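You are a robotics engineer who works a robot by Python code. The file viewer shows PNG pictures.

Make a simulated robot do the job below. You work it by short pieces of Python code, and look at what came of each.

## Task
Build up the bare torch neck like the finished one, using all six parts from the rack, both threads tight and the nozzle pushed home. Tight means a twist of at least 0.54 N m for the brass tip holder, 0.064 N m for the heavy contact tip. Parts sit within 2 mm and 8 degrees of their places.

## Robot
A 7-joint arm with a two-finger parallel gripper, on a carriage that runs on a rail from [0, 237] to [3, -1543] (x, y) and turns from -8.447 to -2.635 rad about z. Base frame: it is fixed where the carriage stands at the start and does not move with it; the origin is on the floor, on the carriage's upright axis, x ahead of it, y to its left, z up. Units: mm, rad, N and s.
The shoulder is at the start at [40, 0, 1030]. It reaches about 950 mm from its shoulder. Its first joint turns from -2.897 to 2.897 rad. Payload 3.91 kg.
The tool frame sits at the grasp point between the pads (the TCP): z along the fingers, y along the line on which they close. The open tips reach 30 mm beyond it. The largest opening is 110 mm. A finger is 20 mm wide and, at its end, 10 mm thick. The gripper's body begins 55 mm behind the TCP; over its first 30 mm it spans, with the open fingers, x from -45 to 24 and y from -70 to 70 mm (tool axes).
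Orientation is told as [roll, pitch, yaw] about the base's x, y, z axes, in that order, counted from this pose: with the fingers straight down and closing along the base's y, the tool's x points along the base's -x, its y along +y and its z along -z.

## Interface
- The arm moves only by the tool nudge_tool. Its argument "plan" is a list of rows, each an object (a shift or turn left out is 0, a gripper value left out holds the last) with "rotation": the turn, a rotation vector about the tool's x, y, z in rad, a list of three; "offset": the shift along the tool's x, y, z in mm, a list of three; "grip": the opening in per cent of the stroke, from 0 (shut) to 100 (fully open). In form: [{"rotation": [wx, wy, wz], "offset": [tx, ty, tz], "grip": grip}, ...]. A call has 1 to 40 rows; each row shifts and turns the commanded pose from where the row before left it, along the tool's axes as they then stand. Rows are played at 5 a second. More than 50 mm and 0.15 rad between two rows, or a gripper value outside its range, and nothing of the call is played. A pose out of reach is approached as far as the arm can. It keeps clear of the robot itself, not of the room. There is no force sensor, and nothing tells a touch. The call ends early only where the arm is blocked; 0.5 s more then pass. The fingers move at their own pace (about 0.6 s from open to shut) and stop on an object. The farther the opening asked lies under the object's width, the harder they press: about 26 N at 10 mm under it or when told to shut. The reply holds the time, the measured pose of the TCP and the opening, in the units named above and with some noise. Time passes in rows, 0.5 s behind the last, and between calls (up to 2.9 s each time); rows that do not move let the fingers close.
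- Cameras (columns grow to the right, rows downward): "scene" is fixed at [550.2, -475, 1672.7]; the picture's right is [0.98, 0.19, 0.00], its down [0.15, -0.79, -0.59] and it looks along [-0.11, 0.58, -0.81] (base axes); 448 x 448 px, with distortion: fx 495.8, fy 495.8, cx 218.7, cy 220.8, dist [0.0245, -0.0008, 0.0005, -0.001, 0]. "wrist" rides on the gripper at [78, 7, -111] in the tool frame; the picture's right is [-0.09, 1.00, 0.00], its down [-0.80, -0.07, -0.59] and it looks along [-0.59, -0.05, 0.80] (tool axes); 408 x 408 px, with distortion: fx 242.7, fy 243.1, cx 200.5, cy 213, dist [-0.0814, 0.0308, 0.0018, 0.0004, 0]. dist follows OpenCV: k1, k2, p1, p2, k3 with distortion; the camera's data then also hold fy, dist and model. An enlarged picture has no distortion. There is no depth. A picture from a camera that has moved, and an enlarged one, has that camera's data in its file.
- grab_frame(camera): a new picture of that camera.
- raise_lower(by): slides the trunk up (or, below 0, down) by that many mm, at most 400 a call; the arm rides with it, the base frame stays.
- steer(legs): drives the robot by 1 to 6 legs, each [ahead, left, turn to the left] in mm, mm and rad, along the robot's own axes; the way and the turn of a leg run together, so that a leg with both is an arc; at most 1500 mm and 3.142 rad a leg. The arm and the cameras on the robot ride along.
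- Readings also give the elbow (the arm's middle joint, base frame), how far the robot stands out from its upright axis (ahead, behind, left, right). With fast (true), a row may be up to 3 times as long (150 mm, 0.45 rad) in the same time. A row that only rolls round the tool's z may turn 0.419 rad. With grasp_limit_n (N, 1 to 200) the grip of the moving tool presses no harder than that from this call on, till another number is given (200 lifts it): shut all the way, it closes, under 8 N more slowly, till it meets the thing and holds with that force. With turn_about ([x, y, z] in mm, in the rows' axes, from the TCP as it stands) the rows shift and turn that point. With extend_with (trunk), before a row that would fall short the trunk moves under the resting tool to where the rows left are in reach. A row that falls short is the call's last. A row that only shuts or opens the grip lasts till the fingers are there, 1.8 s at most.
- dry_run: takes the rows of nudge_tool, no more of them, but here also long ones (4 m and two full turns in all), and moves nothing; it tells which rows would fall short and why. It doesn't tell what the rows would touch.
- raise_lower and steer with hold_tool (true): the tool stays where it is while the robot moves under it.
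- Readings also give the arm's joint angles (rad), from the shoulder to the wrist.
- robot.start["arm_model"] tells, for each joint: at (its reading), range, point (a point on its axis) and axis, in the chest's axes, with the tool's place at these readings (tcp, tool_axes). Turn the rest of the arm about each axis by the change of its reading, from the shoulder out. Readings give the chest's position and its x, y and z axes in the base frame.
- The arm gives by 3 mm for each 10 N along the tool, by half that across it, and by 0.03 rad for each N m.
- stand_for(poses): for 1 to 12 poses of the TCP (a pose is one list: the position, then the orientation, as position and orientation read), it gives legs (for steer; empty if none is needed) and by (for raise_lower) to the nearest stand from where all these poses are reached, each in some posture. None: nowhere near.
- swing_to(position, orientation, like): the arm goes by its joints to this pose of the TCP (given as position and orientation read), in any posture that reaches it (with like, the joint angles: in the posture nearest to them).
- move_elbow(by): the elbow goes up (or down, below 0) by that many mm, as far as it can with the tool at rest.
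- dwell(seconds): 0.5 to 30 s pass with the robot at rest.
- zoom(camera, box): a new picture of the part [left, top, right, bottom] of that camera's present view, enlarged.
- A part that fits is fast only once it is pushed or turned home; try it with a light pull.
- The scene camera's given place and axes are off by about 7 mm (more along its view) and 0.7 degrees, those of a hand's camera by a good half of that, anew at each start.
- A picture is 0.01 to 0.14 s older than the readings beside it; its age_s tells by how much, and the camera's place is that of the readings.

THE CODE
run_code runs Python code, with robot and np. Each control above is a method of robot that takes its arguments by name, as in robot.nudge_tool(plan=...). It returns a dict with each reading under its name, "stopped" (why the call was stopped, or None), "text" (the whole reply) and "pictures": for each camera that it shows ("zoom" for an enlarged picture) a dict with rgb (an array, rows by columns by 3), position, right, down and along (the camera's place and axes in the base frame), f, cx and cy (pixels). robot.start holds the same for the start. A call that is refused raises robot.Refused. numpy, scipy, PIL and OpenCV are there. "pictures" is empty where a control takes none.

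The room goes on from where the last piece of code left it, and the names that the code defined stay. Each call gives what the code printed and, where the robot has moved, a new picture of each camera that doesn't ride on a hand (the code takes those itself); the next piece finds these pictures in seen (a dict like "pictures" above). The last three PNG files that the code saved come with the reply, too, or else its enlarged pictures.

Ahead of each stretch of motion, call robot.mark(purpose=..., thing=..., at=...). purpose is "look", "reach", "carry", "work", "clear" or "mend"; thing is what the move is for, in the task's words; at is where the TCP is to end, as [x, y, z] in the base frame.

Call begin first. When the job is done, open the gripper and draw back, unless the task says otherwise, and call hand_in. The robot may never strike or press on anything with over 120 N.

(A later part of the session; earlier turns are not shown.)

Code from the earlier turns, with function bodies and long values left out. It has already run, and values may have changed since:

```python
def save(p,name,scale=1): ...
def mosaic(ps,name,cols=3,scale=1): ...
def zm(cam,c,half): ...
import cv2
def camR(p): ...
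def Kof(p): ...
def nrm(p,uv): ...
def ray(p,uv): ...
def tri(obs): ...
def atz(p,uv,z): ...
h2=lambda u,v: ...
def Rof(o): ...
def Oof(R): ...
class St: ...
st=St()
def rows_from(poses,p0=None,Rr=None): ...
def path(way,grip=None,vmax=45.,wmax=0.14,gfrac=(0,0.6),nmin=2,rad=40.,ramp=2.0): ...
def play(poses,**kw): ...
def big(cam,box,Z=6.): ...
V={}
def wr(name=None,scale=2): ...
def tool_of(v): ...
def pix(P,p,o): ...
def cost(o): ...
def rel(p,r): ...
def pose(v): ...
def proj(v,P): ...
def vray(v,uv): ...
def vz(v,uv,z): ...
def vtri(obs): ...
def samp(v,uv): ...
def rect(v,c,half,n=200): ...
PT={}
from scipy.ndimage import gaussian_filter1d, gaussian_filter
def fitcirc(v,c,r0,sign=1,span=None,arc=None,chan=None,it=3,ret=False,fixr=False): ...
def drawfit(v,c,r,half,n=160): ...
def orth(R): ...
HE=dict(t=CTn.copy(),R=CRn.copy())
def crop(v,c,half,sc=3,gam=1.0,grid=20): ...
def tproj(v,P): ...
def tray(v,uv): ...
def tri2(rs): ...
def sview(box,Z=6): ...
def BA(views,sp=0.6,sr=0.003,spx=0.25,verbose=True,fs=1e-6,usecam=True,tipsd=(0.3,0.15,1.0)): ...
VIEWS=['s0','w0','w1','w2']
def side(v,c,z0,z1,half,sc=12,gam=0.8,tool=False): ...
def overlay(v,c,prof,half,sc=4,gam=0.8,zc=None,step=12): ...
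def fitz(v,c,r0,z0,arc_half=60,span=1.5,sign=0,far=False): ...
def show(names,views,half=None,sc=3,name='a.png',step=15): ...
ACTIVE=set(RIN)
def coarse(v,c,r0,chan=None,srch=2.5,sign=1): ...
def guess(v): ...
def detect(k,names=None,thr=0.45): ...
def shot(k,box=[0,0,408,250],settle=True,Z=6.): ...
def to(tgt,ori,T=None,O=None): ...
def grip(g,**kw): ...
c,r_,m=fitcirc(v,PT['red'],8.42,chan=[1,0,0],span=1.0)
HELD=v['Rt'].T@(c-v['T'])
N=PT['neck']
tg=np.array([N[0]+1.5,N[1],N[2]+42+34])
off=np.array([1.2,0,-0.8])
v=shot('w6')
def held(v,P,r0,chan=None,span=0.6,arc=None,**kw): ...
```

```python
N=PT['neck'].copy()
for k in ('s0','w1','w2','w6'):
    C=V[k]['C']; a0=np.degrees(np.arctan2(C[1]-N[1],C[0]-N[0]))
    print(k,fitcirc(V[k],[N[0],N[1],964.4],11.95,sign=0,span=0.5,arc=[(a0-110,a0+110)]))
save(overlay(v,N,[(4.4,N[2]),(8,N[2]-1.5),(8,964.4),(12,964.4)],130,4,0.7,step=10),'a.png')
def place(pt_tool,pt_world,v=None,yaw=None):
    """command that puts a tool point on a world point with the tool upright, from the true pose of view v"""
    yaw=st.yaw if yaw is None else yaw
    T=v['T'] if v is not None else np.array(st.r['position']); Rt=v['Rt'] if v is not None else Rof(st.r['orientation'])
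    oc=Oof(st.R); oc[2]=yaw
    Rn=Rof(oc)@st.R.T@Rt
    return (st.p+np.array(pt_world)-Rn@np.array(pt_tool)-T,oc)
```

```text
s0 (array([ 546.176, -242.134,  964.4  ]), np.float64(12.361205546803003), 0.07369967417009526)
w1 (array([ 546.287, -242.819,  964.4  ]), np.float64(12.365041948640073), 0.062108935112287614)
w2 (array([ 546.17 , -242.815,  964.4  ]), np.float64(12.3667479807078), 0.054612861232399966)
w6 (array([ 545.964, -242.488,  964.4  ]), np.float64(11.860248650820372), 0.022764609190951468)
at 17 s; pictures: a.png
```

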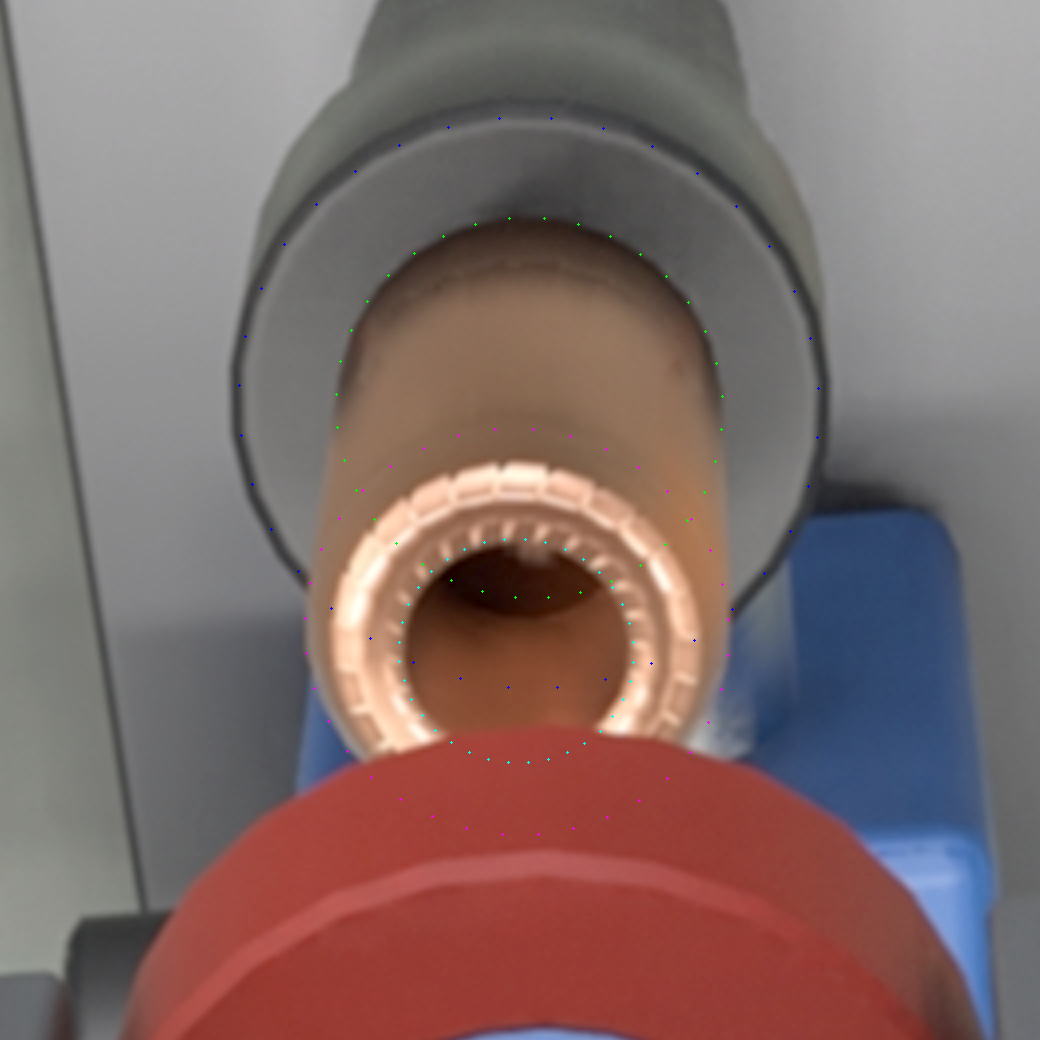

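```python
RB=np.array([1.65,0.07,34.0])
play(path([place(RB,[N[0],N[1],N[2]+3.5],v)],vmax=18))
v=shot('w7'); detect('w7',ACTIVE-{'neck'}); VIEWS.append('w7'); D,ob=BA(VIEWS,verbose=1); print(st.r['position'],st.r['orientation'],st.r['width'])
print('held',held(v,HELD,8.4,[1,0,0],arc=[(-60,60)],fixr=True))
print('ring bottom - neck',v['T']+v['Rt']@RB-PT['neck'],Oof(v['Rt']))
save(crop(v,tproj(v,RB),250,2,0.7),'b.png')
```

```text
t 18.7 cmd [ 549.02 -244.59 1027.75] [0. 0. 0.] | meas [547.9, -244.2, 1028.5] [0.006, -0.001, 0.001] w 26.0 q [0.248, 0.524, -0.291, 1.473, 0.162, 1.168, -0.567] chest [-0.0, -0.5, 1029.5]  
[('hS', 0.9, [0.2, 0.1]), ('pNE', 'x', 0.11), ('pNW', 0.96, [-0.1, -0.3]), ('pSW', 0.96, [-0.1, -0.3]), ('sSE', 0.92, [0.2, -0.1]), ('sSW', 0.94, [-0.1, 0.0]), ('tip', 0.96, [0.0, -0.2])]
cost 65.3 dof 167 handeye [  77.698   10.674 -116.837] [ 8.144  5.558 -5.456] sd [0.355 0.254 0.797 1.383 1.271 1.38 ] camoff [-3.613 -4.643  4.131 -5.429 -6.171  3.396] tip [ 0.042  0.01  31.301]
w7 n 6 rms 0.07 true-read [ 0.11  0.3  -0.46] [-0.5 -0.2  0.3] cam [-0.52  0.19  0.44] [ 0.6 -0.2  0.2] true-cmd [-0.91  0.7   0.3 ] [ 5.5 -1.2  1.3]
[548.0, -244.2, 1028.5] [0.006, -0.001, 0.001] 26.0
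held (array([ 1.748, -0.045, 24.373]), 8.4, 0.04988120212110081)
ring bottom - neck [ 0.366 -0.997  4.046] [ 0.005 -0.001  0.001]
at 19 s; pictures: scene, b.png
```

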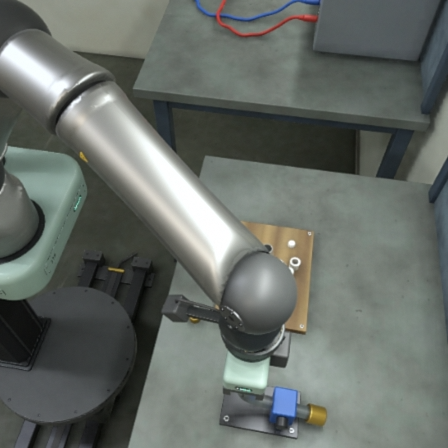

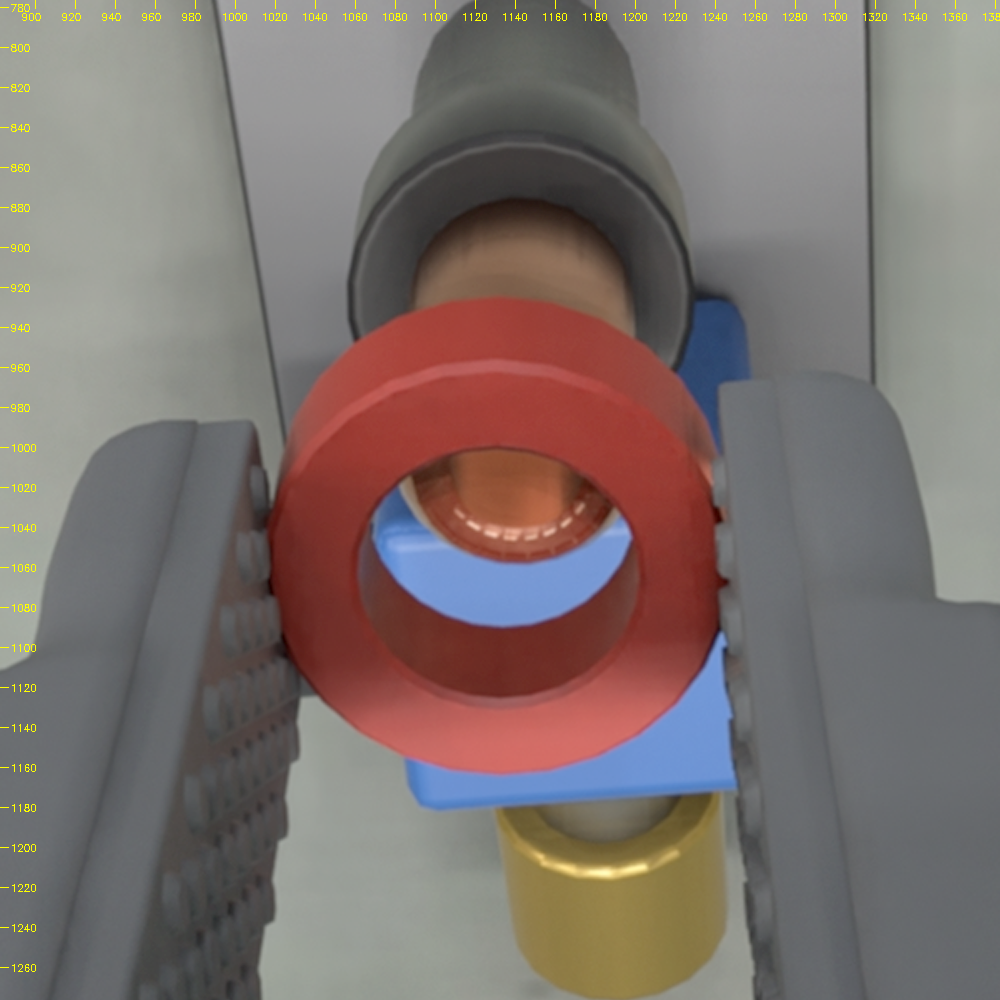

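```python
N=PT['neck'].copy(); RB=np.array([1.7,0.03,34.0])
a=place(RB,[N[0],N[1],N[2]+1.5],v); b=place(RB,[N[0],N[1],N[2]-6],v)
play(path([a,b],vmax=3,rad=1,ramp=1.))
v=shot('w8'); detect('w8',ACTIVE-{'neck','pNE'}); VIEWS.append('w8'); D,ob=BA(VIEWS,verbose=1); print(st.r['position'],st.r['orientation'],st.r['width'])
print('held',held(v,HELD,8.4,[1,0,0],arc=[(-60,60)],fixr=True))
print('ring bottom - neck',v['T']+v['Rt']@RB-PT['neck'],Oof(v['Rt']))
save(crop(v,tproj(v,RB),250,2,0.7),'b.png')
```

```text
t 20.5 cmd [ 548.71 -243.56 1017.7 ] [0. 0. 0.] | meas [548.4, -242.4, 1018.0] [0.006, -0.001, 0.001] w 26.0 q [0.248, 0.531, -0.288, 1.494, 0.164, 1.141, -0.567] chest [-0.0, -0.5, 1029.5]  
[('hS', 0.89, [1.2, 0.7]), ('pNW', 0.96, [0.9, 0.3]), ('pSW', 0.95, [0.9, 0.2]), ('sSE', 0.92, [1.3, 0.6]), ('sSW', 0.94, [0.8, 0.6]), ('tip', 0.95, [1.0, 0.4])]
cost 68.7 dof 185 handeye [  77.715   10.675 -116.853] [ 8.087  5.638 -5.919] sd [0.349 0.247 0.794 1.31  1.214 1.324] camoff [-3.66  -4.67   4.188 -5.362 -6.373  3.919] tip [ 0.048  0.012 31.28 ]
w8 n 6 rms 0.06 true-read [-0.57 -0.1  -0.56] [-0.7  0.3  0.3] cam [-0.45  0.35 -0.17] [-0.2  0.2  0.9] true-cmd [-0.87  0.95 -0.16] [ 5.3 -0.7  1.3]
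[548.4, -242.5, 1018.1] [0.006, -0.001, 0.001] 26.0
held (array([ 1.737,  0.207, 24.373]), 8.4, 0.02543009384117731)
ring bottom - neck [-0.12   0.238 -6.574] [ 0.005 -0.001  0.001]
at 21 s; pictures: scene, b.png
```

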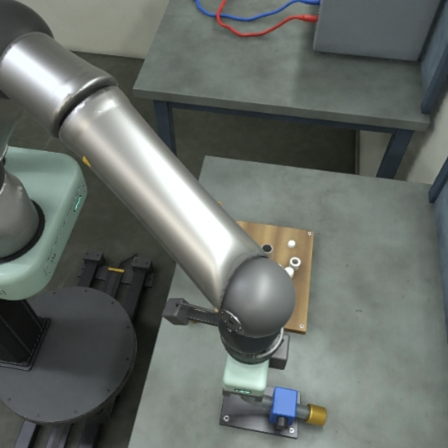

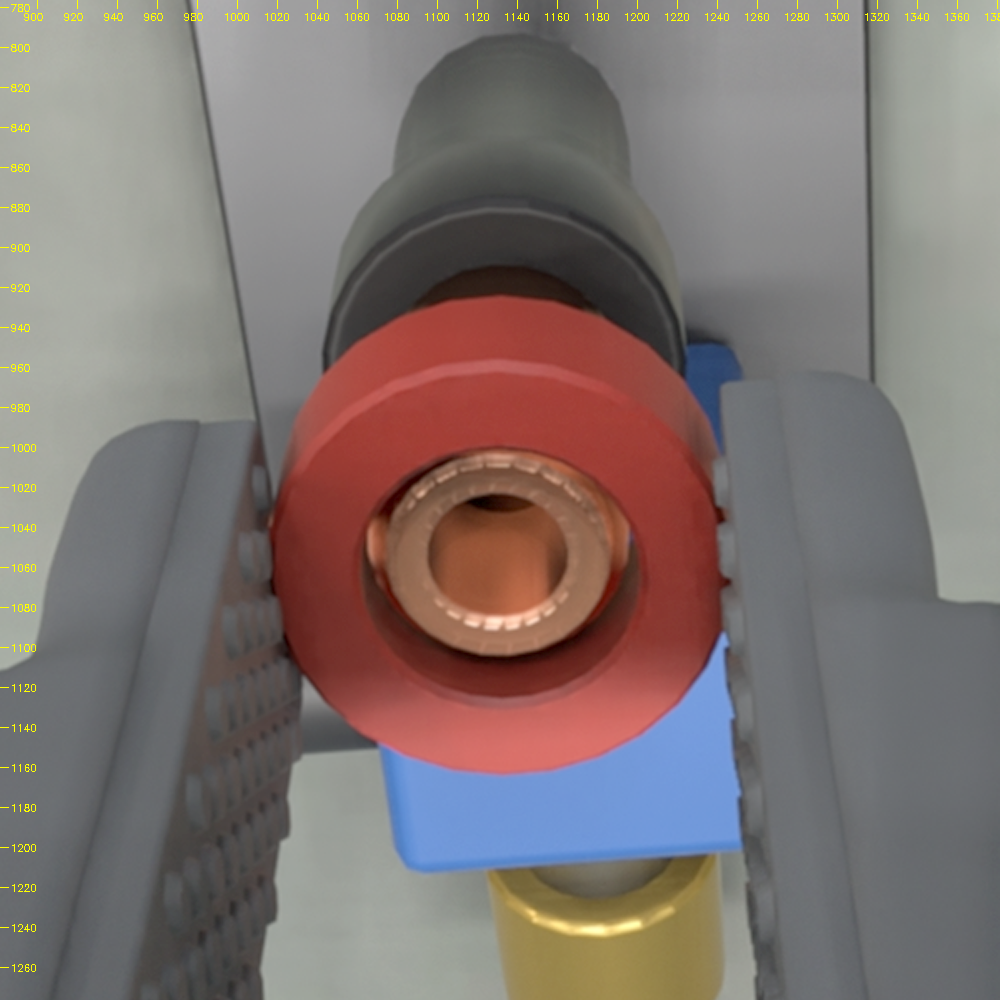

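```python
N=PT['neck'].copy()
play(path([place(RB,[N[0],N[1],964.4-1.3],v)],vmax=7,ramp=1.5))
v=shot('w9'); detect('w9',ACTIVE-{'pNE'}); VIEWS.append('w9'); D,ob=BA(VIEWS,verbose=1); print(st.r['position'],st.r['orientation'],st.r['width'])
print('held',held(v,HELD,8.4,[1,0,0],arc=[(-60,60)],fixr=True))
print('ring bottom',v['T']+v['Rt']@RB,PT['neck'],Oof(v['Rt']))
save(crop(v,tproj(v,RB),250,2,0.7),'b.png')
```

```text
t 22.2 cmd [ 548.83 -243.79  997.26] [0. 0. 0.] | meas [548.2, -242.8, 998.0] [0.004, -0.001, 0.001] w 26.0 q [0.251, 0.55, -0.283, 1.518, 0.169, 1.098, -0.572] chest [-0.1, -0.4, 1029.5]  
[('hS', 0.9, [-0.0, -0.2]), ('neck', 0.62, [0.1, 0.4]), ('pNW', 0.96, [0.1, 0.3]), ('pSW', 0.96, [0.1, 0.4]), ('sSE', 0.92, [-0.2, -0.1]), ('sSW', 0.94, [0.3, -0.0]), ('tip', 0.96, [0.1, 0.2])]
cost 73.0 dof 205 handeye [  77.737   10.646 -116.859] [ 7.97   5.873 -6.022] sd [0.343 0.241 0.792 1.248 1.165 1.27 ] camoff [-3.655 -4.564  4.133 -5.336 -6.448  4.062] tip [ 0.049  0.017 31.264]
w9 n 7 rms 0.09 true-read [-0.33 -0.3   0.58] [ 0.3 -0.8  0.2] cam [-0.71 -0.16 -0.52] [-1.1  0.1 -0.6] true-cmd [-0.96  0.79  1.32] [ 4.3 -1.8  1.2]
[548.2, -242.7, 998.0] [0.004, -0.001, 0.001] 26.0
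held (array([ 1.731,  0.064, 24.373]), 8.4, 0.044563503838019436)
ring bottom [ 546.232 -242.83   964.574] [ 546.339 -242.546  990.163] [ 0.004 -0.002  0.001]
at 23 s; pictures: scene, b.png
```

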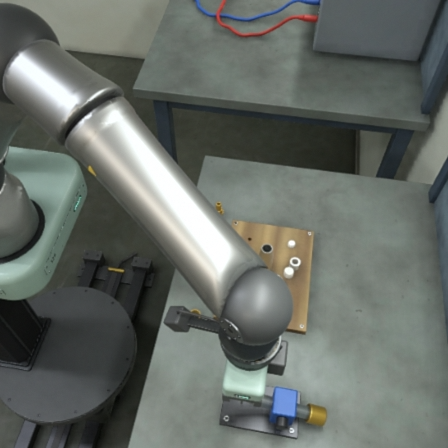

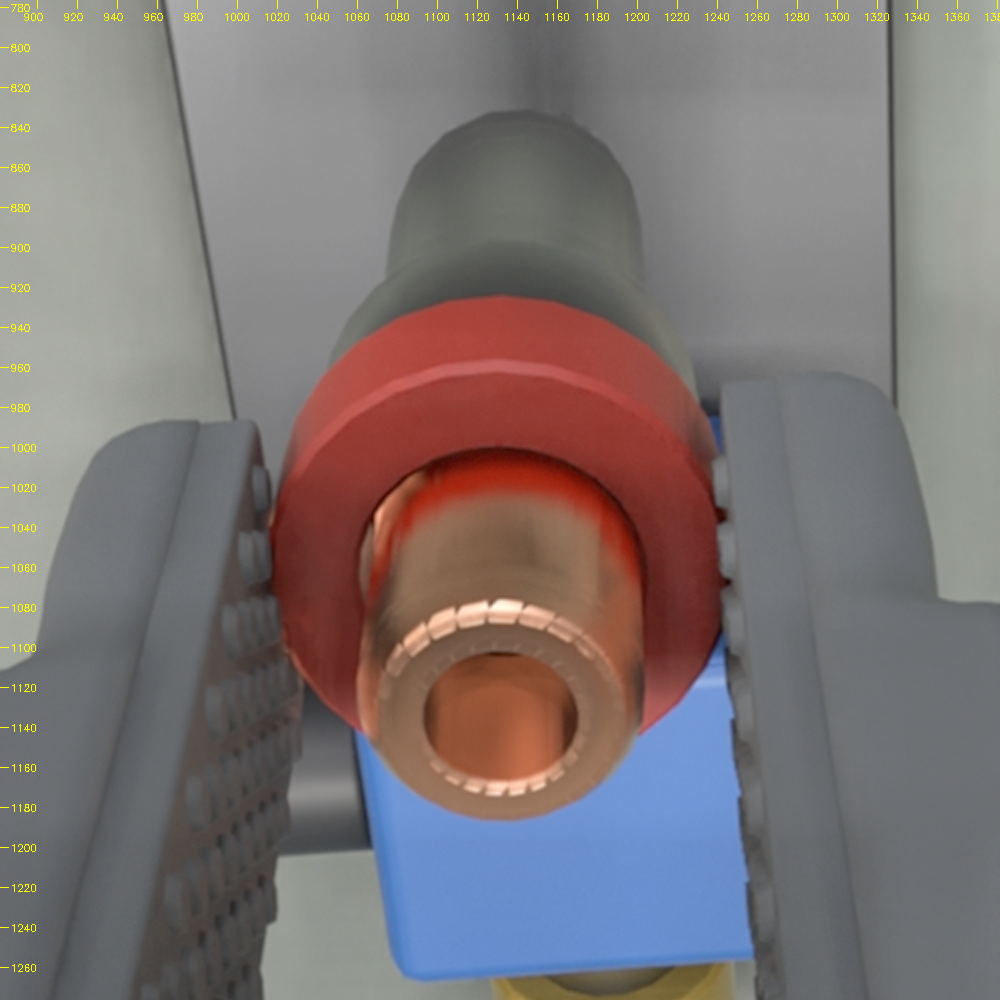

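```python
robot.mark(purpose='clear',thing='red insulating ring',at=[548,-243,1045])
grip(34)
S=PT['sleeve']; print(S)
robot.mark(purpose='reach',thing='brass sleeve',at=[444,-110.5,885])
play(path([(st.p+[0,0,65],(0,0,0)),((452,-122,1010),(0,0,0)),((S[0]+1.0,S[1]-0.8,925),(0,0,0))],rad=35))
v=shot('w10'); detect('w10'); VIEWS.append('w10'); D,ob=BA(VIEWS,verbose=1); print(st.r['position'],st.r['orientation'],st.r['width'])
print(PT['sleeve'],v['T'],Oof(v['Rt'])); save(v,'a.png',0.55)
S=PT['sleeve']
save(overlay(v,S,[(10,S[2]-.3),(8.45,S[2]),(10,849.8),(8.3,849.8)],120,4,0.7,step=10),'b.png')
```

```text
t 23.3 cmd [ 548.83 -243.79  997.26] [0. 0. 0.] | meas [547.2, -242.2, 997.8] [0.004, -0.001, 0.001] w 37.3 q [0.25, 0.55, -0.283, 1.52, 0.169, 1.094, -0.572] chest [-0.1, -0.5, 1029.4]  
[ 444.043 -110.838  864.768]
t 25.6 cmd [ 445.04 -111.64  925.  ] [0. 0. 0.] | meas [444.2, -110.4, 925.3] [0.004, -0.003, 0.001] w 37.3 q [0.066, 0.326, -0.234, 2.11, 0.119, 0.716, -0.379] chest [-0.1, -0.5, 1029.5]  
[('hN', 0.89, [-1.0, 0.5]), ('pNW', 'bad', 2.27, 0.13), ('pSW', 'bad', 2.21, 0.11), ('sSW', 0.96, [-1.0, 0.9]), ('sleeve', 0.96, [-0.8, 1.0])]
cost 77.5 dof 217 handeye [  77.754   10.67  -116.905] [ 7.908  5.688 -5.834] sd [0.341 0.236 0.791 1.217 1.13  1.208] camoff [-3.725 -4.489  4.197 -5.331 -6.128  3.767] tip [ 0.06   0.015 31.214]
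w10 n 3 rms 0.07 true-read [ 0.45 -0.79  0.47] [-0.6 -0.9  0.1] cam [-0.36 -0.18 -0.  ] [-1.  -0.3 -1.3] true-cmd [-0.3   0.55  0.37] [ 3.4 -1.9  1.1]
[444.3, -110.3, 924.9] [0.004, -0.001, 0.001] 37.3
[ 443.983 -110.702  864.767] [ 444.747 -111.086  925.368] [ 0.003 -0.002  0.001]
at 26 s; pictures: scene, a.png, b.png
```

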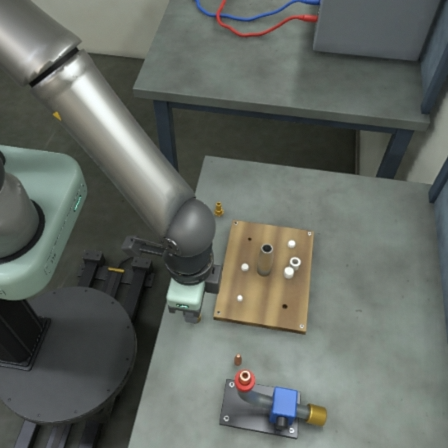

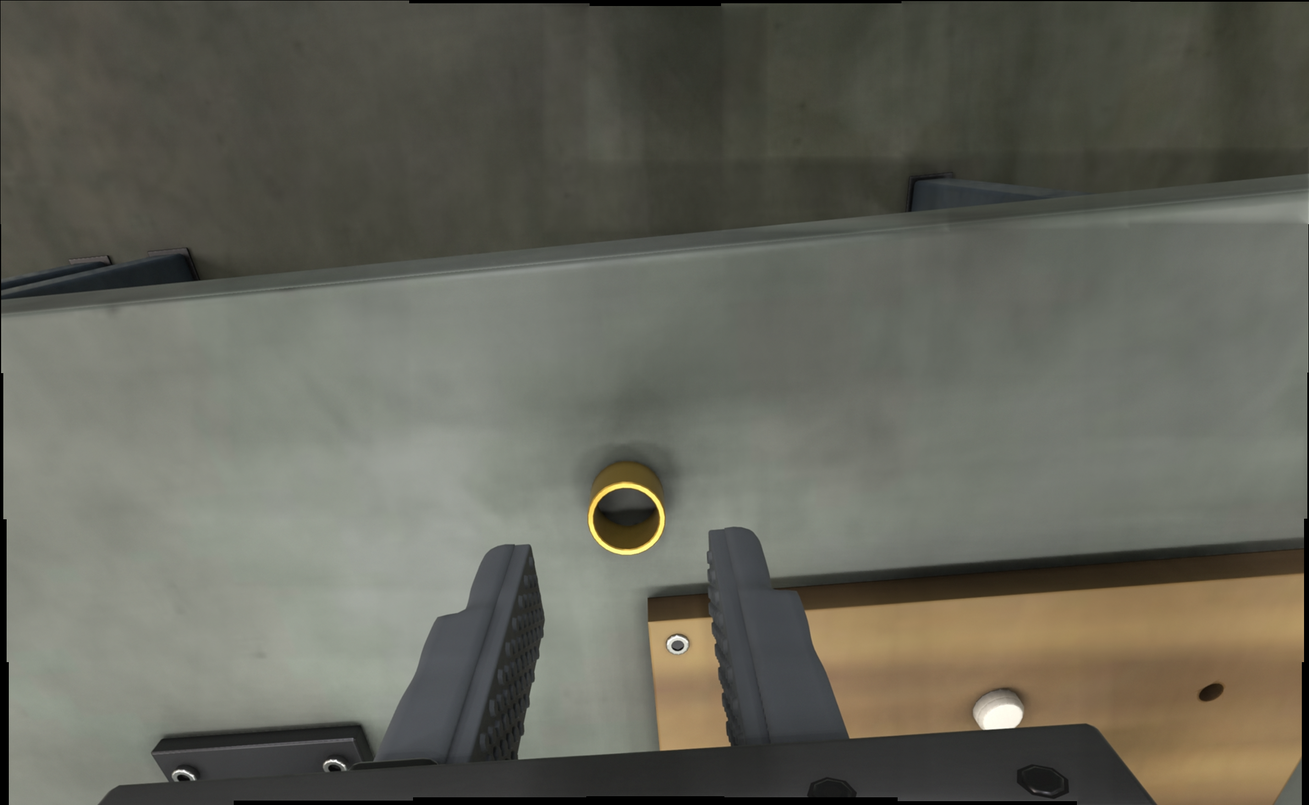

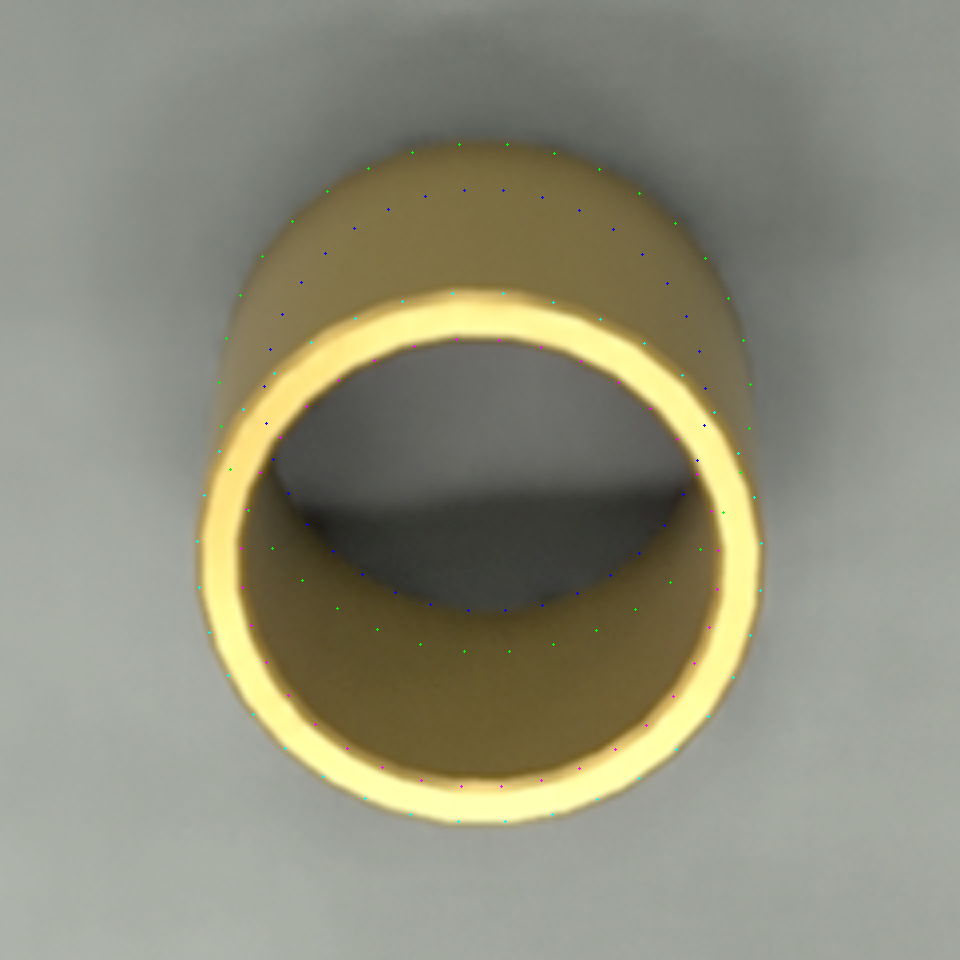

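```python
play(path([place([0,0,20],S,v)],vmax=18))
v=shot('w11'); detect('w11'); VIEWS.append('w11'); D,ob=BA(VIEWS,verbose=1)
HELD=v['Rt'].T@(PT['sleeve']-v['T']); print('sleeve in tool',HELD)
if np.hypot(HELD[0],HELD[1])<2.5:
    grip(0,grasp_limit_n=16); ACTIVE.discard('sleeve')
    v=shot('w12',box=[130,110,280,240]); print(st.r['width'],held(v,HELD,8.45,[.6,.4,0],span=1.2))
    save(crop(v,tproj(v,HELD),250,2,0.7),'b.png')
```

```text
t 27.4 cmd [ 444.24 -111.32  884.4 ] [0. 0. 0.] | meas [443.1, -108.9, 882.8] [0.004, -0.001, 0.001] w 37.3 q [0.086, 0.408, -0.209, 2.142, 0.154, 0.604, -0.407] chest [-0.0, -0.5, 1029.5]  
[('sSW', 0.62, [-0.3, 0.6]), ('sleeve', 0.89, [-0.1, 0.6])]
cost 79.5 dof 227 handeye [  77.771   10.668 -116.924] [ 7.834  5.677 -5.701] sd [0.339 0.234 0.791 1.193 1.111 1.174] camoff [-3.789 -4.525  4.175 -5.254 -6.066  3.601] tip [ 0.066  0.014 31.189]
w11 n 2 rms 0.06 true-read [-0.14 -0.49  0.37] [ 0.2 -0.9  0.1] cam [0.49 0.16 0.13] [ 0.  -0.9 -0.5] true-cmd [-1.38  2.03 -0.93] [ 4.2 -1.9  1.1]
sleeve in tool [-1.09  -1.428 18.718]
t 28.8 cmd [ 444.24 -111.32  884.4 ] [0. 0. 0.] | meas [443.0, -108.8, 883.1] [0.004, -0.001, 0.001] w 18.6 q [0.086, 0.408, -0.209, 2.143, 0.154, 0.604, -0.407] chest [-0.0, -0.5, 1029.5]  
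19.0 (array([-1.228,  0.174, 18.718]), np.float64(8.550092659875123), 0.046806491590979646)
at 29 s; pictures: scene, b.png
```

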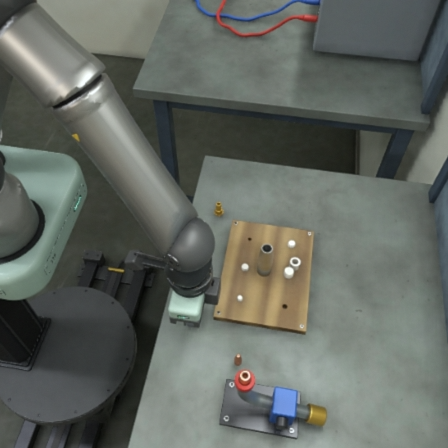

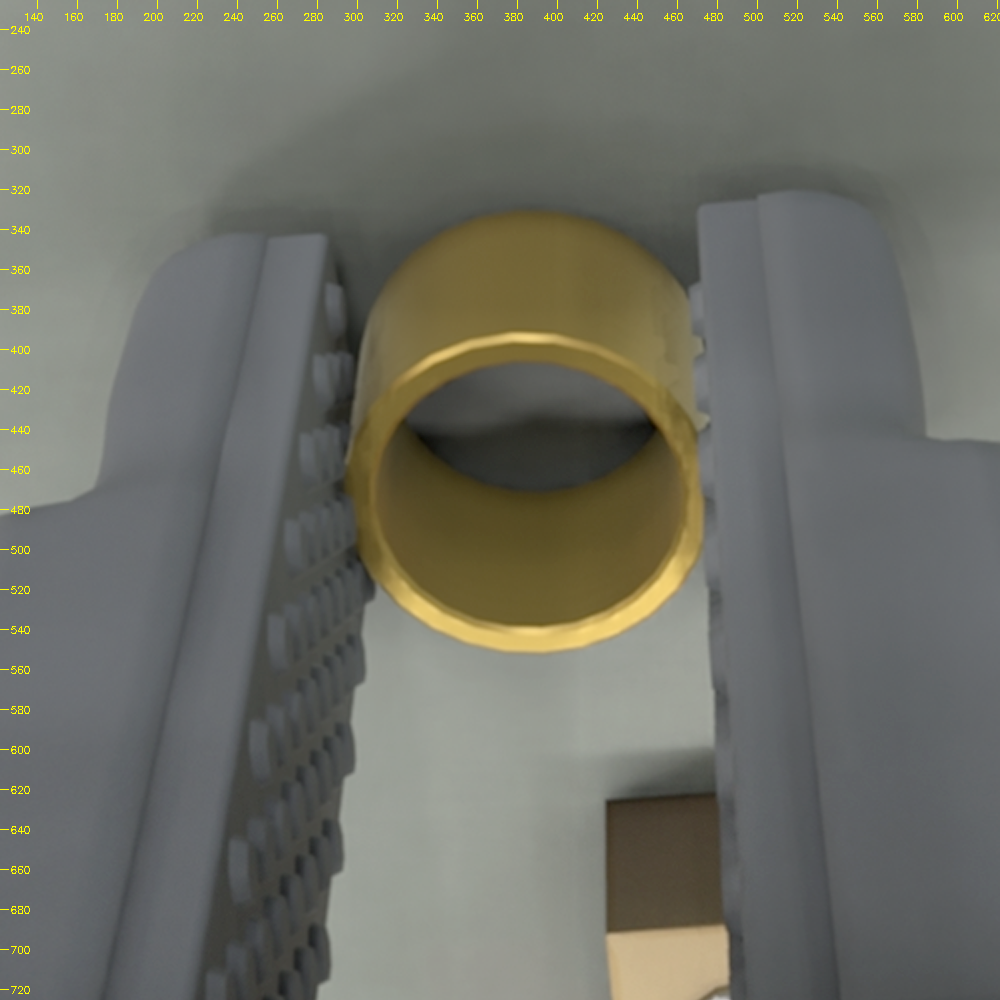

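```python
HELD=np.array([-1.2,0.1,18.7]); RB=HELD+[0,0,15.2]; N=PT['neck'].copy()
robot.mark(purpose='carry',thing='brass sleeve',at=[545,-242.5,1008])
dl=np.array([-0.9,0.9,0.]); tg=N+[0,0,6]-Rof((0.004,-0.001,0))@RB-dl
play(path([((446,-113,975),(0,0,0)),((tg[0]-15,tg[1]+20,1075),(0,0,0)),(tg+[0,0,25],(0,0,0)),(tg,(0,0,0))],rad=60,ramp=2.5))
def look(k,names=None,hp=None,box=[0,0,408,250],pic=True,nv=1):
    v=shot(k,box); detect(k,names); VIEWS.append(k); BA(VIEWS,verbose=nv); print('read',st.r['position'],st.r['orientation'],st.r['width'],'true',v['T'],Oof(v['Rt']))
    if pic and hp is not None: save(crop(v,tproj(v,hp),250,2,0.7),'b.png')
    return v
v=look('w13',ACTIVE-{'neck','pNE'},RB)
print('held',held(v,HELD,8.5,[.6,.4,0]))
print('bottom - neck',v['T']+v['Rt']@RB-PT['neck'])
```

```text
t 31.7 cmd [ 545.91 -243.59 1030.  ] [0. 0. 0.] | meas [546.0, -243.3, 1030.6] [0.004, -0.003, 0.001] w 19.0 q [0.264, 0.513, -0.267, 1.484, 0.147, 1.162, -0.557] chest [-0.0, -0.5, 1029.5]  
[('hS', 0.9, [0.7, 0.3]), ('pNW', 0.95, [0.4, -0.3]), ('pSW', 0.94, [0.4, -0.6]), ('sSE', 0.92, [0.9, 0.2]), ('sSW', 0.94, [0.2, 0.3]), ('tip', 0.96, [0.4, -0.1])]
cost 85.7 dof 245 handeye [  77.779   10.674 -116.903] [ 7.8    5.668 -5.901] sd [0.336 0.23  0.79  1.155 1.082 1.145] camoff [-3.791 -4.505  4.289 -5.217 -6.085  3.815] tip [ 0.069  0.012 31.207]
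w13 n 6 rms 0.05 true-read [-0.06  0.28 -1.19] [0.2 0.1 0.2] cam [-0.95  0.32  0.04] [0.4 0.  0.4] true-cmd [-0.27  0.67 -0.59] [ 4.2 -0.9  1.2]
read [545.7, -243.2, 1030.6] [0.004, -0.001, 0.001] 19.0 true [ 545.638 -242.918 1029.412] [ 0.004 -0.001  0.001]
held (array([-1.075,  0.318, 18.7  ]), np.float64(8.432134189855972), 0.032937265376828104)
bottom - neck [ 0.593 -0.174  5.332]
at 32 s; pictures: scene, b.png
```

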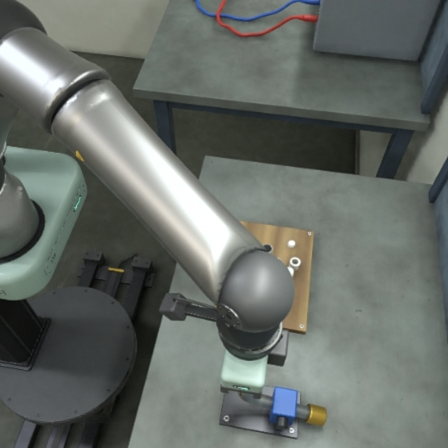

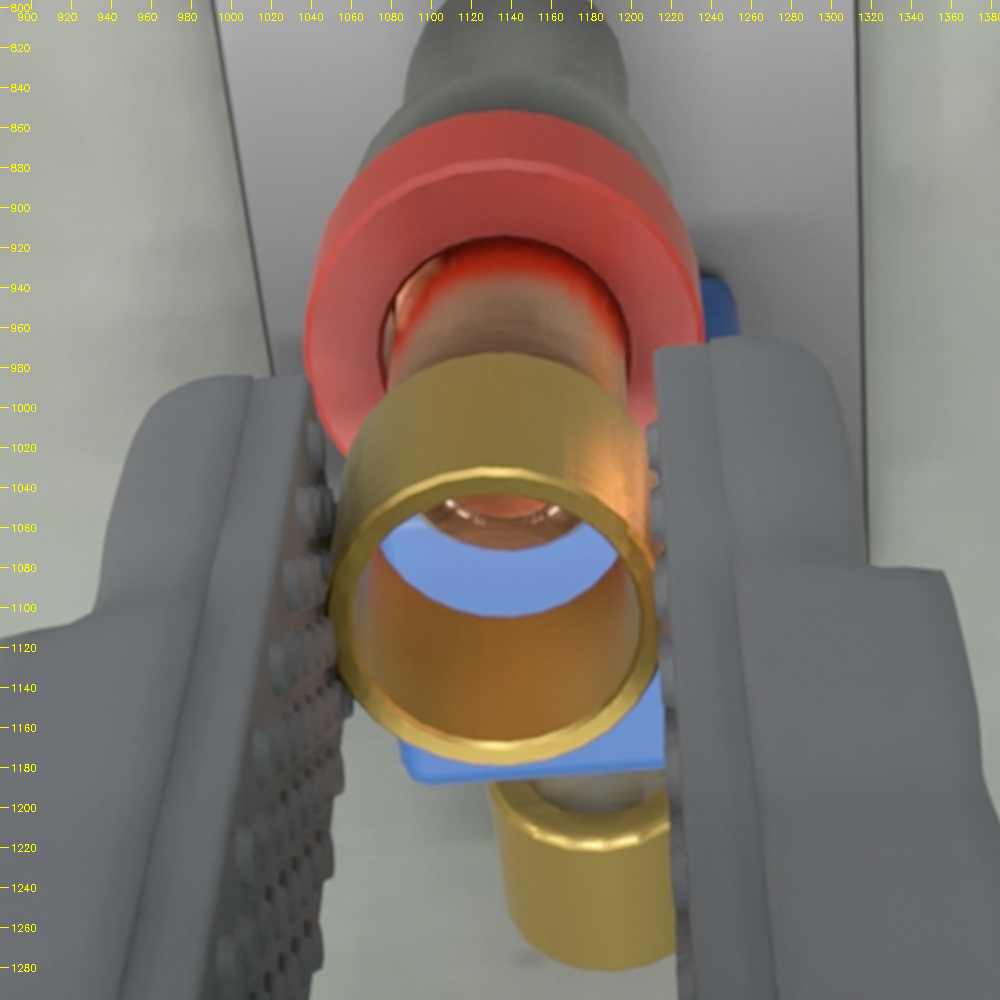

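```python
HELD=np.array([-1.12,0.2,18.7]); RB=HELD+[0,0,15.2]; N=PT['neck'].copy()
play(path([place(RB,[N[0],N[1],N[2]+2],v),place(RB,[N[0],N[1],974.3-1.2],v)],vmax=3.5,rad=1,ramp=1.))
v=look('w14',ACTIVE-{'neck','pNE'},RB)
print('held',held(v,HELD,8.5,[.6,.4,0]))
print('bottom',v['T']+v['Rt']@RB,PT['neck'])
```

```text
t 34.3 cmd [ 545.39 -243.51 1007.59] [0. 0. 0.] | meas [544.6, -242.5, 1008.4] [0.004, -0.001, 0.001] w 19.0 q [0.265, 0.532, -0.262, 1.515, 0.152, 1.114, -0.56] chest [-0.2, -0.5, 1029.5]  
[('hS', 0.89, [-0.6, 0.4]), ('pNW', 0.96, [-0.7, 0.4]), ('pSW', 0.95, [-0.7, 0.4]), ('sSE', 0.92, [-0.6, 0.3]), ('sSW', 0.94, [-0.6, 0.3]), ('tip', 0.96, [-0.7, 0.4])]
cost 89.9 dof 263 handeye [  77.769   10.684 -116.909] [ 7.848  5.595 -5.902] sd [0.333 0.227 0.789 1.122 1.056 1.119] camoff [-3.802 -4.363  4.336 -5.284 -6.168  3.782] tip [ 0.068  0.012 31.204]
w14 n 6 rms 0.04 true-read [ 0.66 -0.24  0.17] [-0.8  0.6  0.3] cam [-1.25 -0.01 -0.47] [1.2 0.7 1.2] true-cmd [-0.14  0.77  0.98] [ 3.2 -2.4  1.3]
read [544.6, -242.5, 1008.4] [0.004, -0.003, 0.001] 19.0 true [ 545.257 -242.737 1008.573] [ 0.003 -0.002  0.001]
held (array([-0.948,  0.17 , 18.7  ]), np.float64(8.375677889514927), 0.03724406464650798)
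bottom [ 546.459 -242.426  974.677] [ 546.215 -242.469  990.182]
at 35 s; pictures: scene, b.png
```

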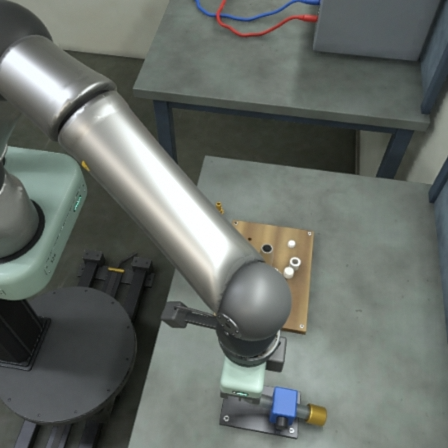

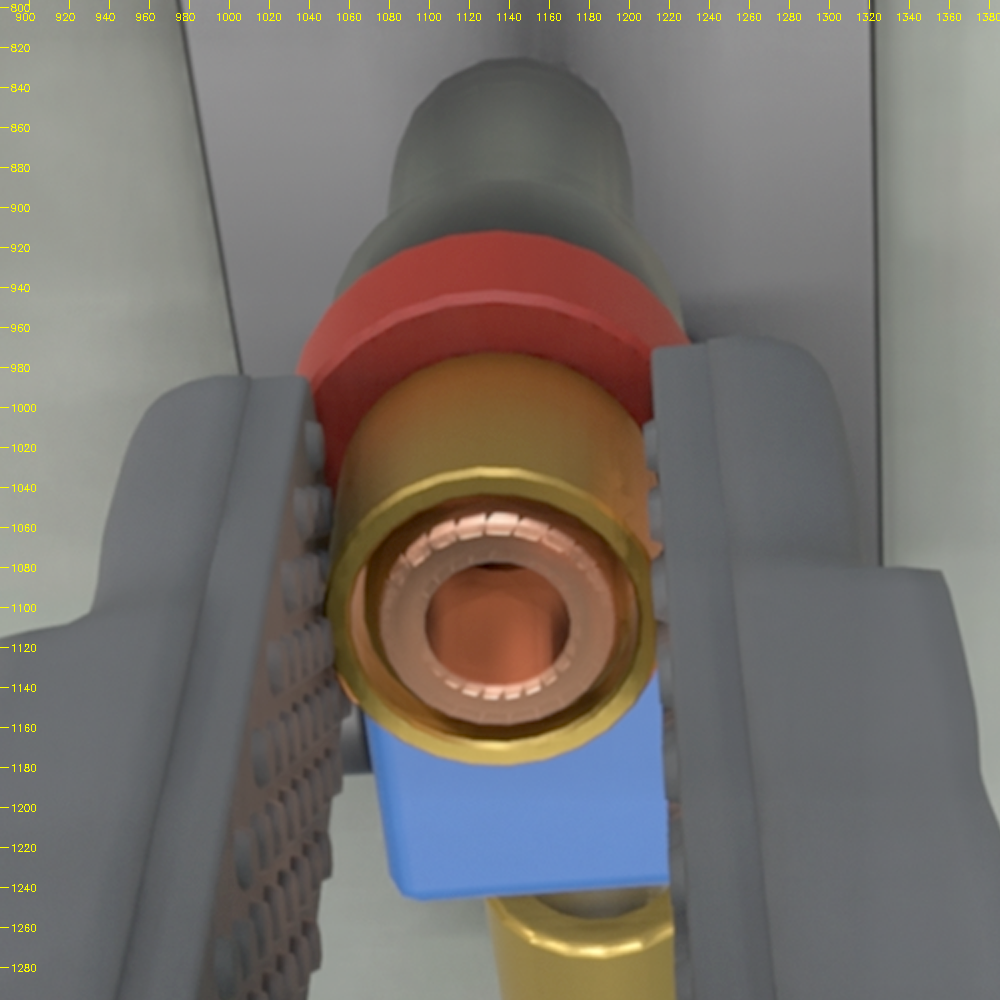

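```python
H=PT['holder'].copy(); print(H)
def hexpts(c,af,ang,z,n=6):
    R_=af/2/np.cos(np.pi/6); a=ang+np.pi/6+np.arange(7)*np.pi/3; Cn=np.c_[c[0]+R_*np.cos(a),c[1]+R_*np.sin(a),np.full(7,z)]
    return np.concatenate([np.linspace(Cn[i],Cn[i+1],n,endpoint=False) for i in range(6)])
def hexfit(v,c,af,zs,afs=None,angs=None):
    I=gaussian_filter(v['rgb'].astype(np.float32).mean(2),0.8); best=[]
    for z in zs:
        for ang in (np.radians(np.arange(0,60,0.5)) if angs is None else angs):
            for a_ in (afs or [af]):
                P=hexpts(c,a_,ang,z,12); C=pose(v)[0]; m=((P[:,:2]-c[:2])@(C[:2]-c[:2]))>0
                uv=proj(v,P[m]); best.append((float(cv2.remap(I,uv[None,:,0].astype(np.float32),uv[None,:,1].astype(np.float32),cv2.INTER_LINEAR).mean()),z,np.degrees(ang),a_))
    return sorted(best)[-1]
def drawpts(v,Ps,c,half,sc,gam=0.8):
    u=proj(v,c); im=crop(v,u,half,sc,gam,grid=0); x0,y0=int(u[0]-half),int(u[1]-half)
    for i,P in enumerate(Ps):
        for a in (proj(v,P)-[x0,y0]+.5)*sc-.5: cv2.circle(im,(int(round(a[0])),int(round(a[1]))),1,[(0,255,255),(255,0,255),(0,255,0),(0,0,255)][i%4],-1)
    return im
def circ(c,r_,z,step=12):
    th=np.radians(np.arange(0,360,step)); return np.c_[c[0]+r_*np.cos(th),c[1]+r_*np.sin(th),np.full(len(th),z)]
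ims=[]
for k in ('s0','w0'):
    b=hexfit(V[k],H,13,np.arange(869,875,0.25),afs=[11.5,12,12.5,13]); print(k,b)
    ims.append(drawpts(V[k],[hexpts(H,b[3],np.radians(b[2]),b[1]),circ(H,9.5,862.5),circ(H,4,850)],H-[0,0,18],55,6))
mosaic(ims,'a.png',cols=2)
```

```text
[444.905 118.346 886.754]
s0 (105.99945068359375, np.float64(869.75), np.float64(20.0), 11.5)
w0 (144.00042724609375, np.float64(873.0), np.float64(18.0), 12)
at 35 s; pictures: a.png
```

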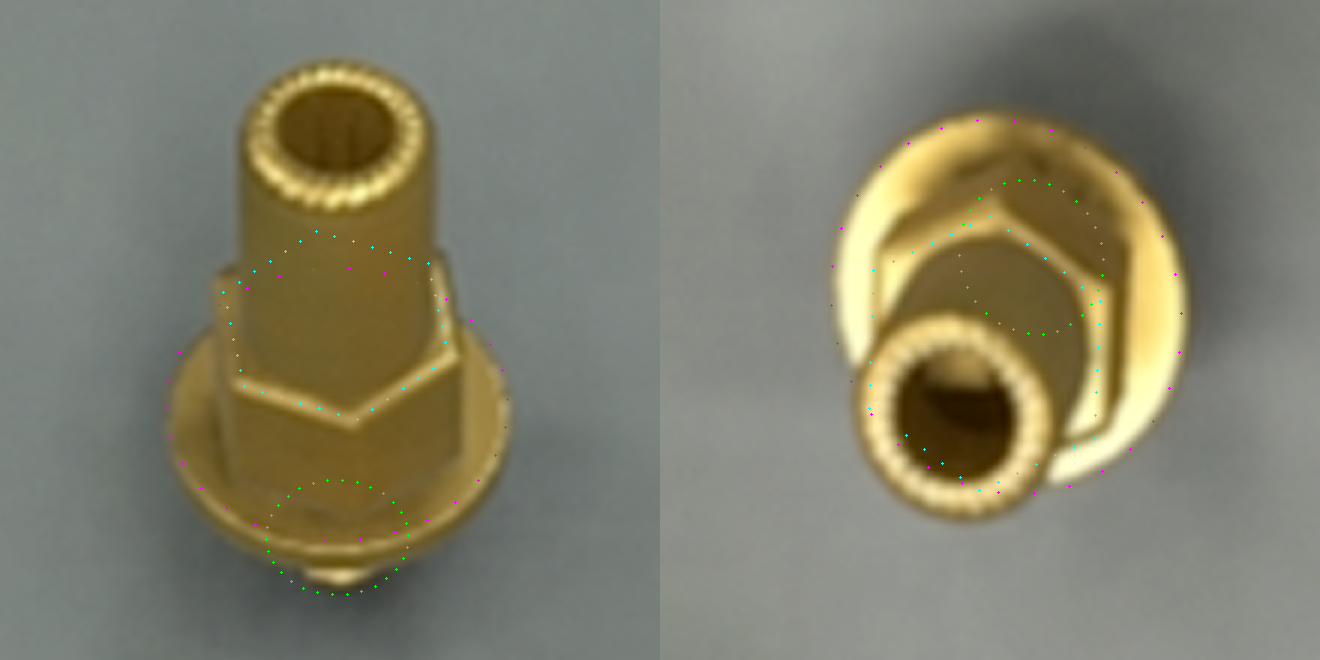

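```python
robot.mark(purpose='clear',thing='brass sleeve',at=[545,-243,1050])
grip(28)
Y=np.radians(109.5)
robot.mark(purpose='reach',thing='brass tip holder',at=[445,118.3,894])
ps=path([(st.p+[0,0,55],(0,0,0)),((450,100,1030),(0,0,Y-0.1)),((H[0]+0.7,H[1]-0.7,932),(0,0,Y))],rad=45)
print(len(ps),robot.dry_run(plan=rows_from(ps))['text'])
play(ps)
v=look('w15'); save(v,'a.png',0.55); H=PT['holder'].copy(); print(H)
```

```text
t 35.3 cmd [ 545.39 -243.51 1007.59] [0. 0. 0.] | meas [545.8, -243.5, 1007.4] [0.004, -0.003, 0.001] w 31.0 q [0.265, 0.532, -0.262, 1.518, 0.152, 1.11, -0.562] chest [-0.0, -0.5, 1029.4]  
18 every row is in reach
t 39.3 cmd [445.6  117.65 932.  ] [0.    0.    1.911] | meas [444.5, 119.4, 933.6] [0.002, -0.005, 1.909] w 31.0 q [-0.134, 0.314, 0.171, 2.096, -0.072, 0.737, -1.557] chest [-0.0, -0.6, 1029.9]  
[('hN', 0.91, [1.1, 0.0]), ('holder', 0.87, [0.9, 0.4]), ('sNW', 0.94, [1.0, 0.1])]
cost 95.3 dof 275 handeye [  77.639   10.73  -116.907] [ 7.863  5.519 -5.593] sd [0.287 0.215 0.788 1.103 1.033 1.061] camoff [-3.85  -4.449  4.236 -5.31  -6.133  3.46 ] tip [-0.059  0.053 31.208]
w15 n 3 rms 0.12 true-read [-0.62 -0.05 -0.54] [0.5 0.2 0.4] cam [ 0.29 -0.24 -0.92] [-0.   0.1  0.9] true-cmd [-1.62  1.8   1.56] [ 5.2  1.9 -3.7]
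read [444.6, 119.5, 934.1] [0.0, -0.005, 1.907] 31.0 true [443.983 119.447 933.564] [ 0.    -0.006  1.907]
[445.133 118.451 886.951]
at 40 s; pictures: scene, a.png
```

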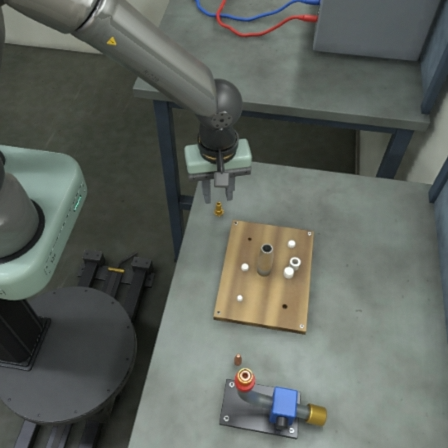

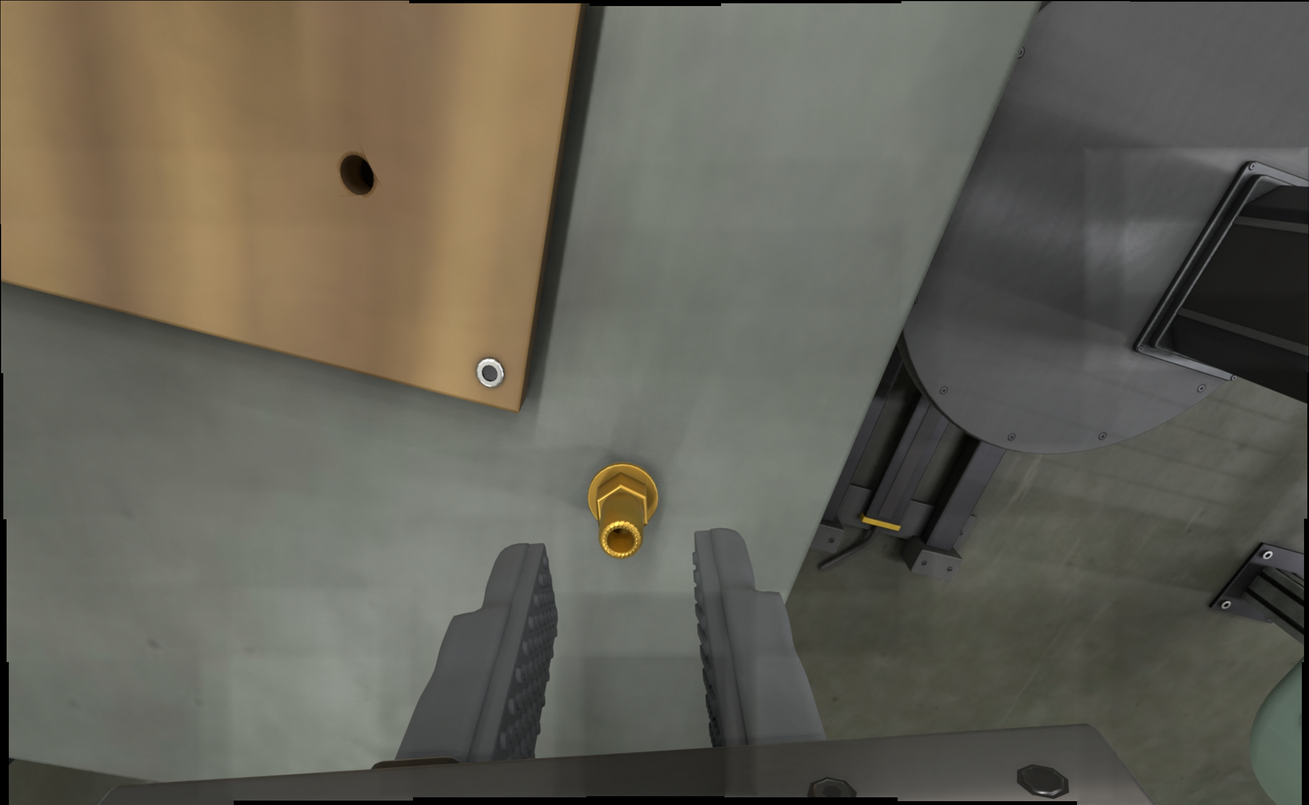

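```python
ims=[]
for k,hf,sc in (('w15',85,6),('s0',55,6)):
    ims.append(drawpts(V[k],[hexpts(H,12,np.radians(19.5),870.5),np.r_[circ(H,9.6,861.5),circ(H,9.6,860)],circ(H,5.5,886.3),hexpts(H,12,np.radians(19.5),861.5)],H-[0,0,15],hf,sc))
mosaic(ims,'a.png',cols=2)
print(hexfit(v,H,12,np.arange(868,874,0.25),afs=[11.5,11.75,12,12.5,13]))
SN=sview([225,350,265,410],6); N=PT['neck']
save(overlay(SN,N,[(4.4,N[2]),(10,N[2]-0.3),(14,974.3),(14,965)],110,4,0.8,step=10),'b.png')
```

```text
(158.3583984375, np.float64(869.75), np.float64(18.0), 12)
at 40 s; pictures: b.png
```

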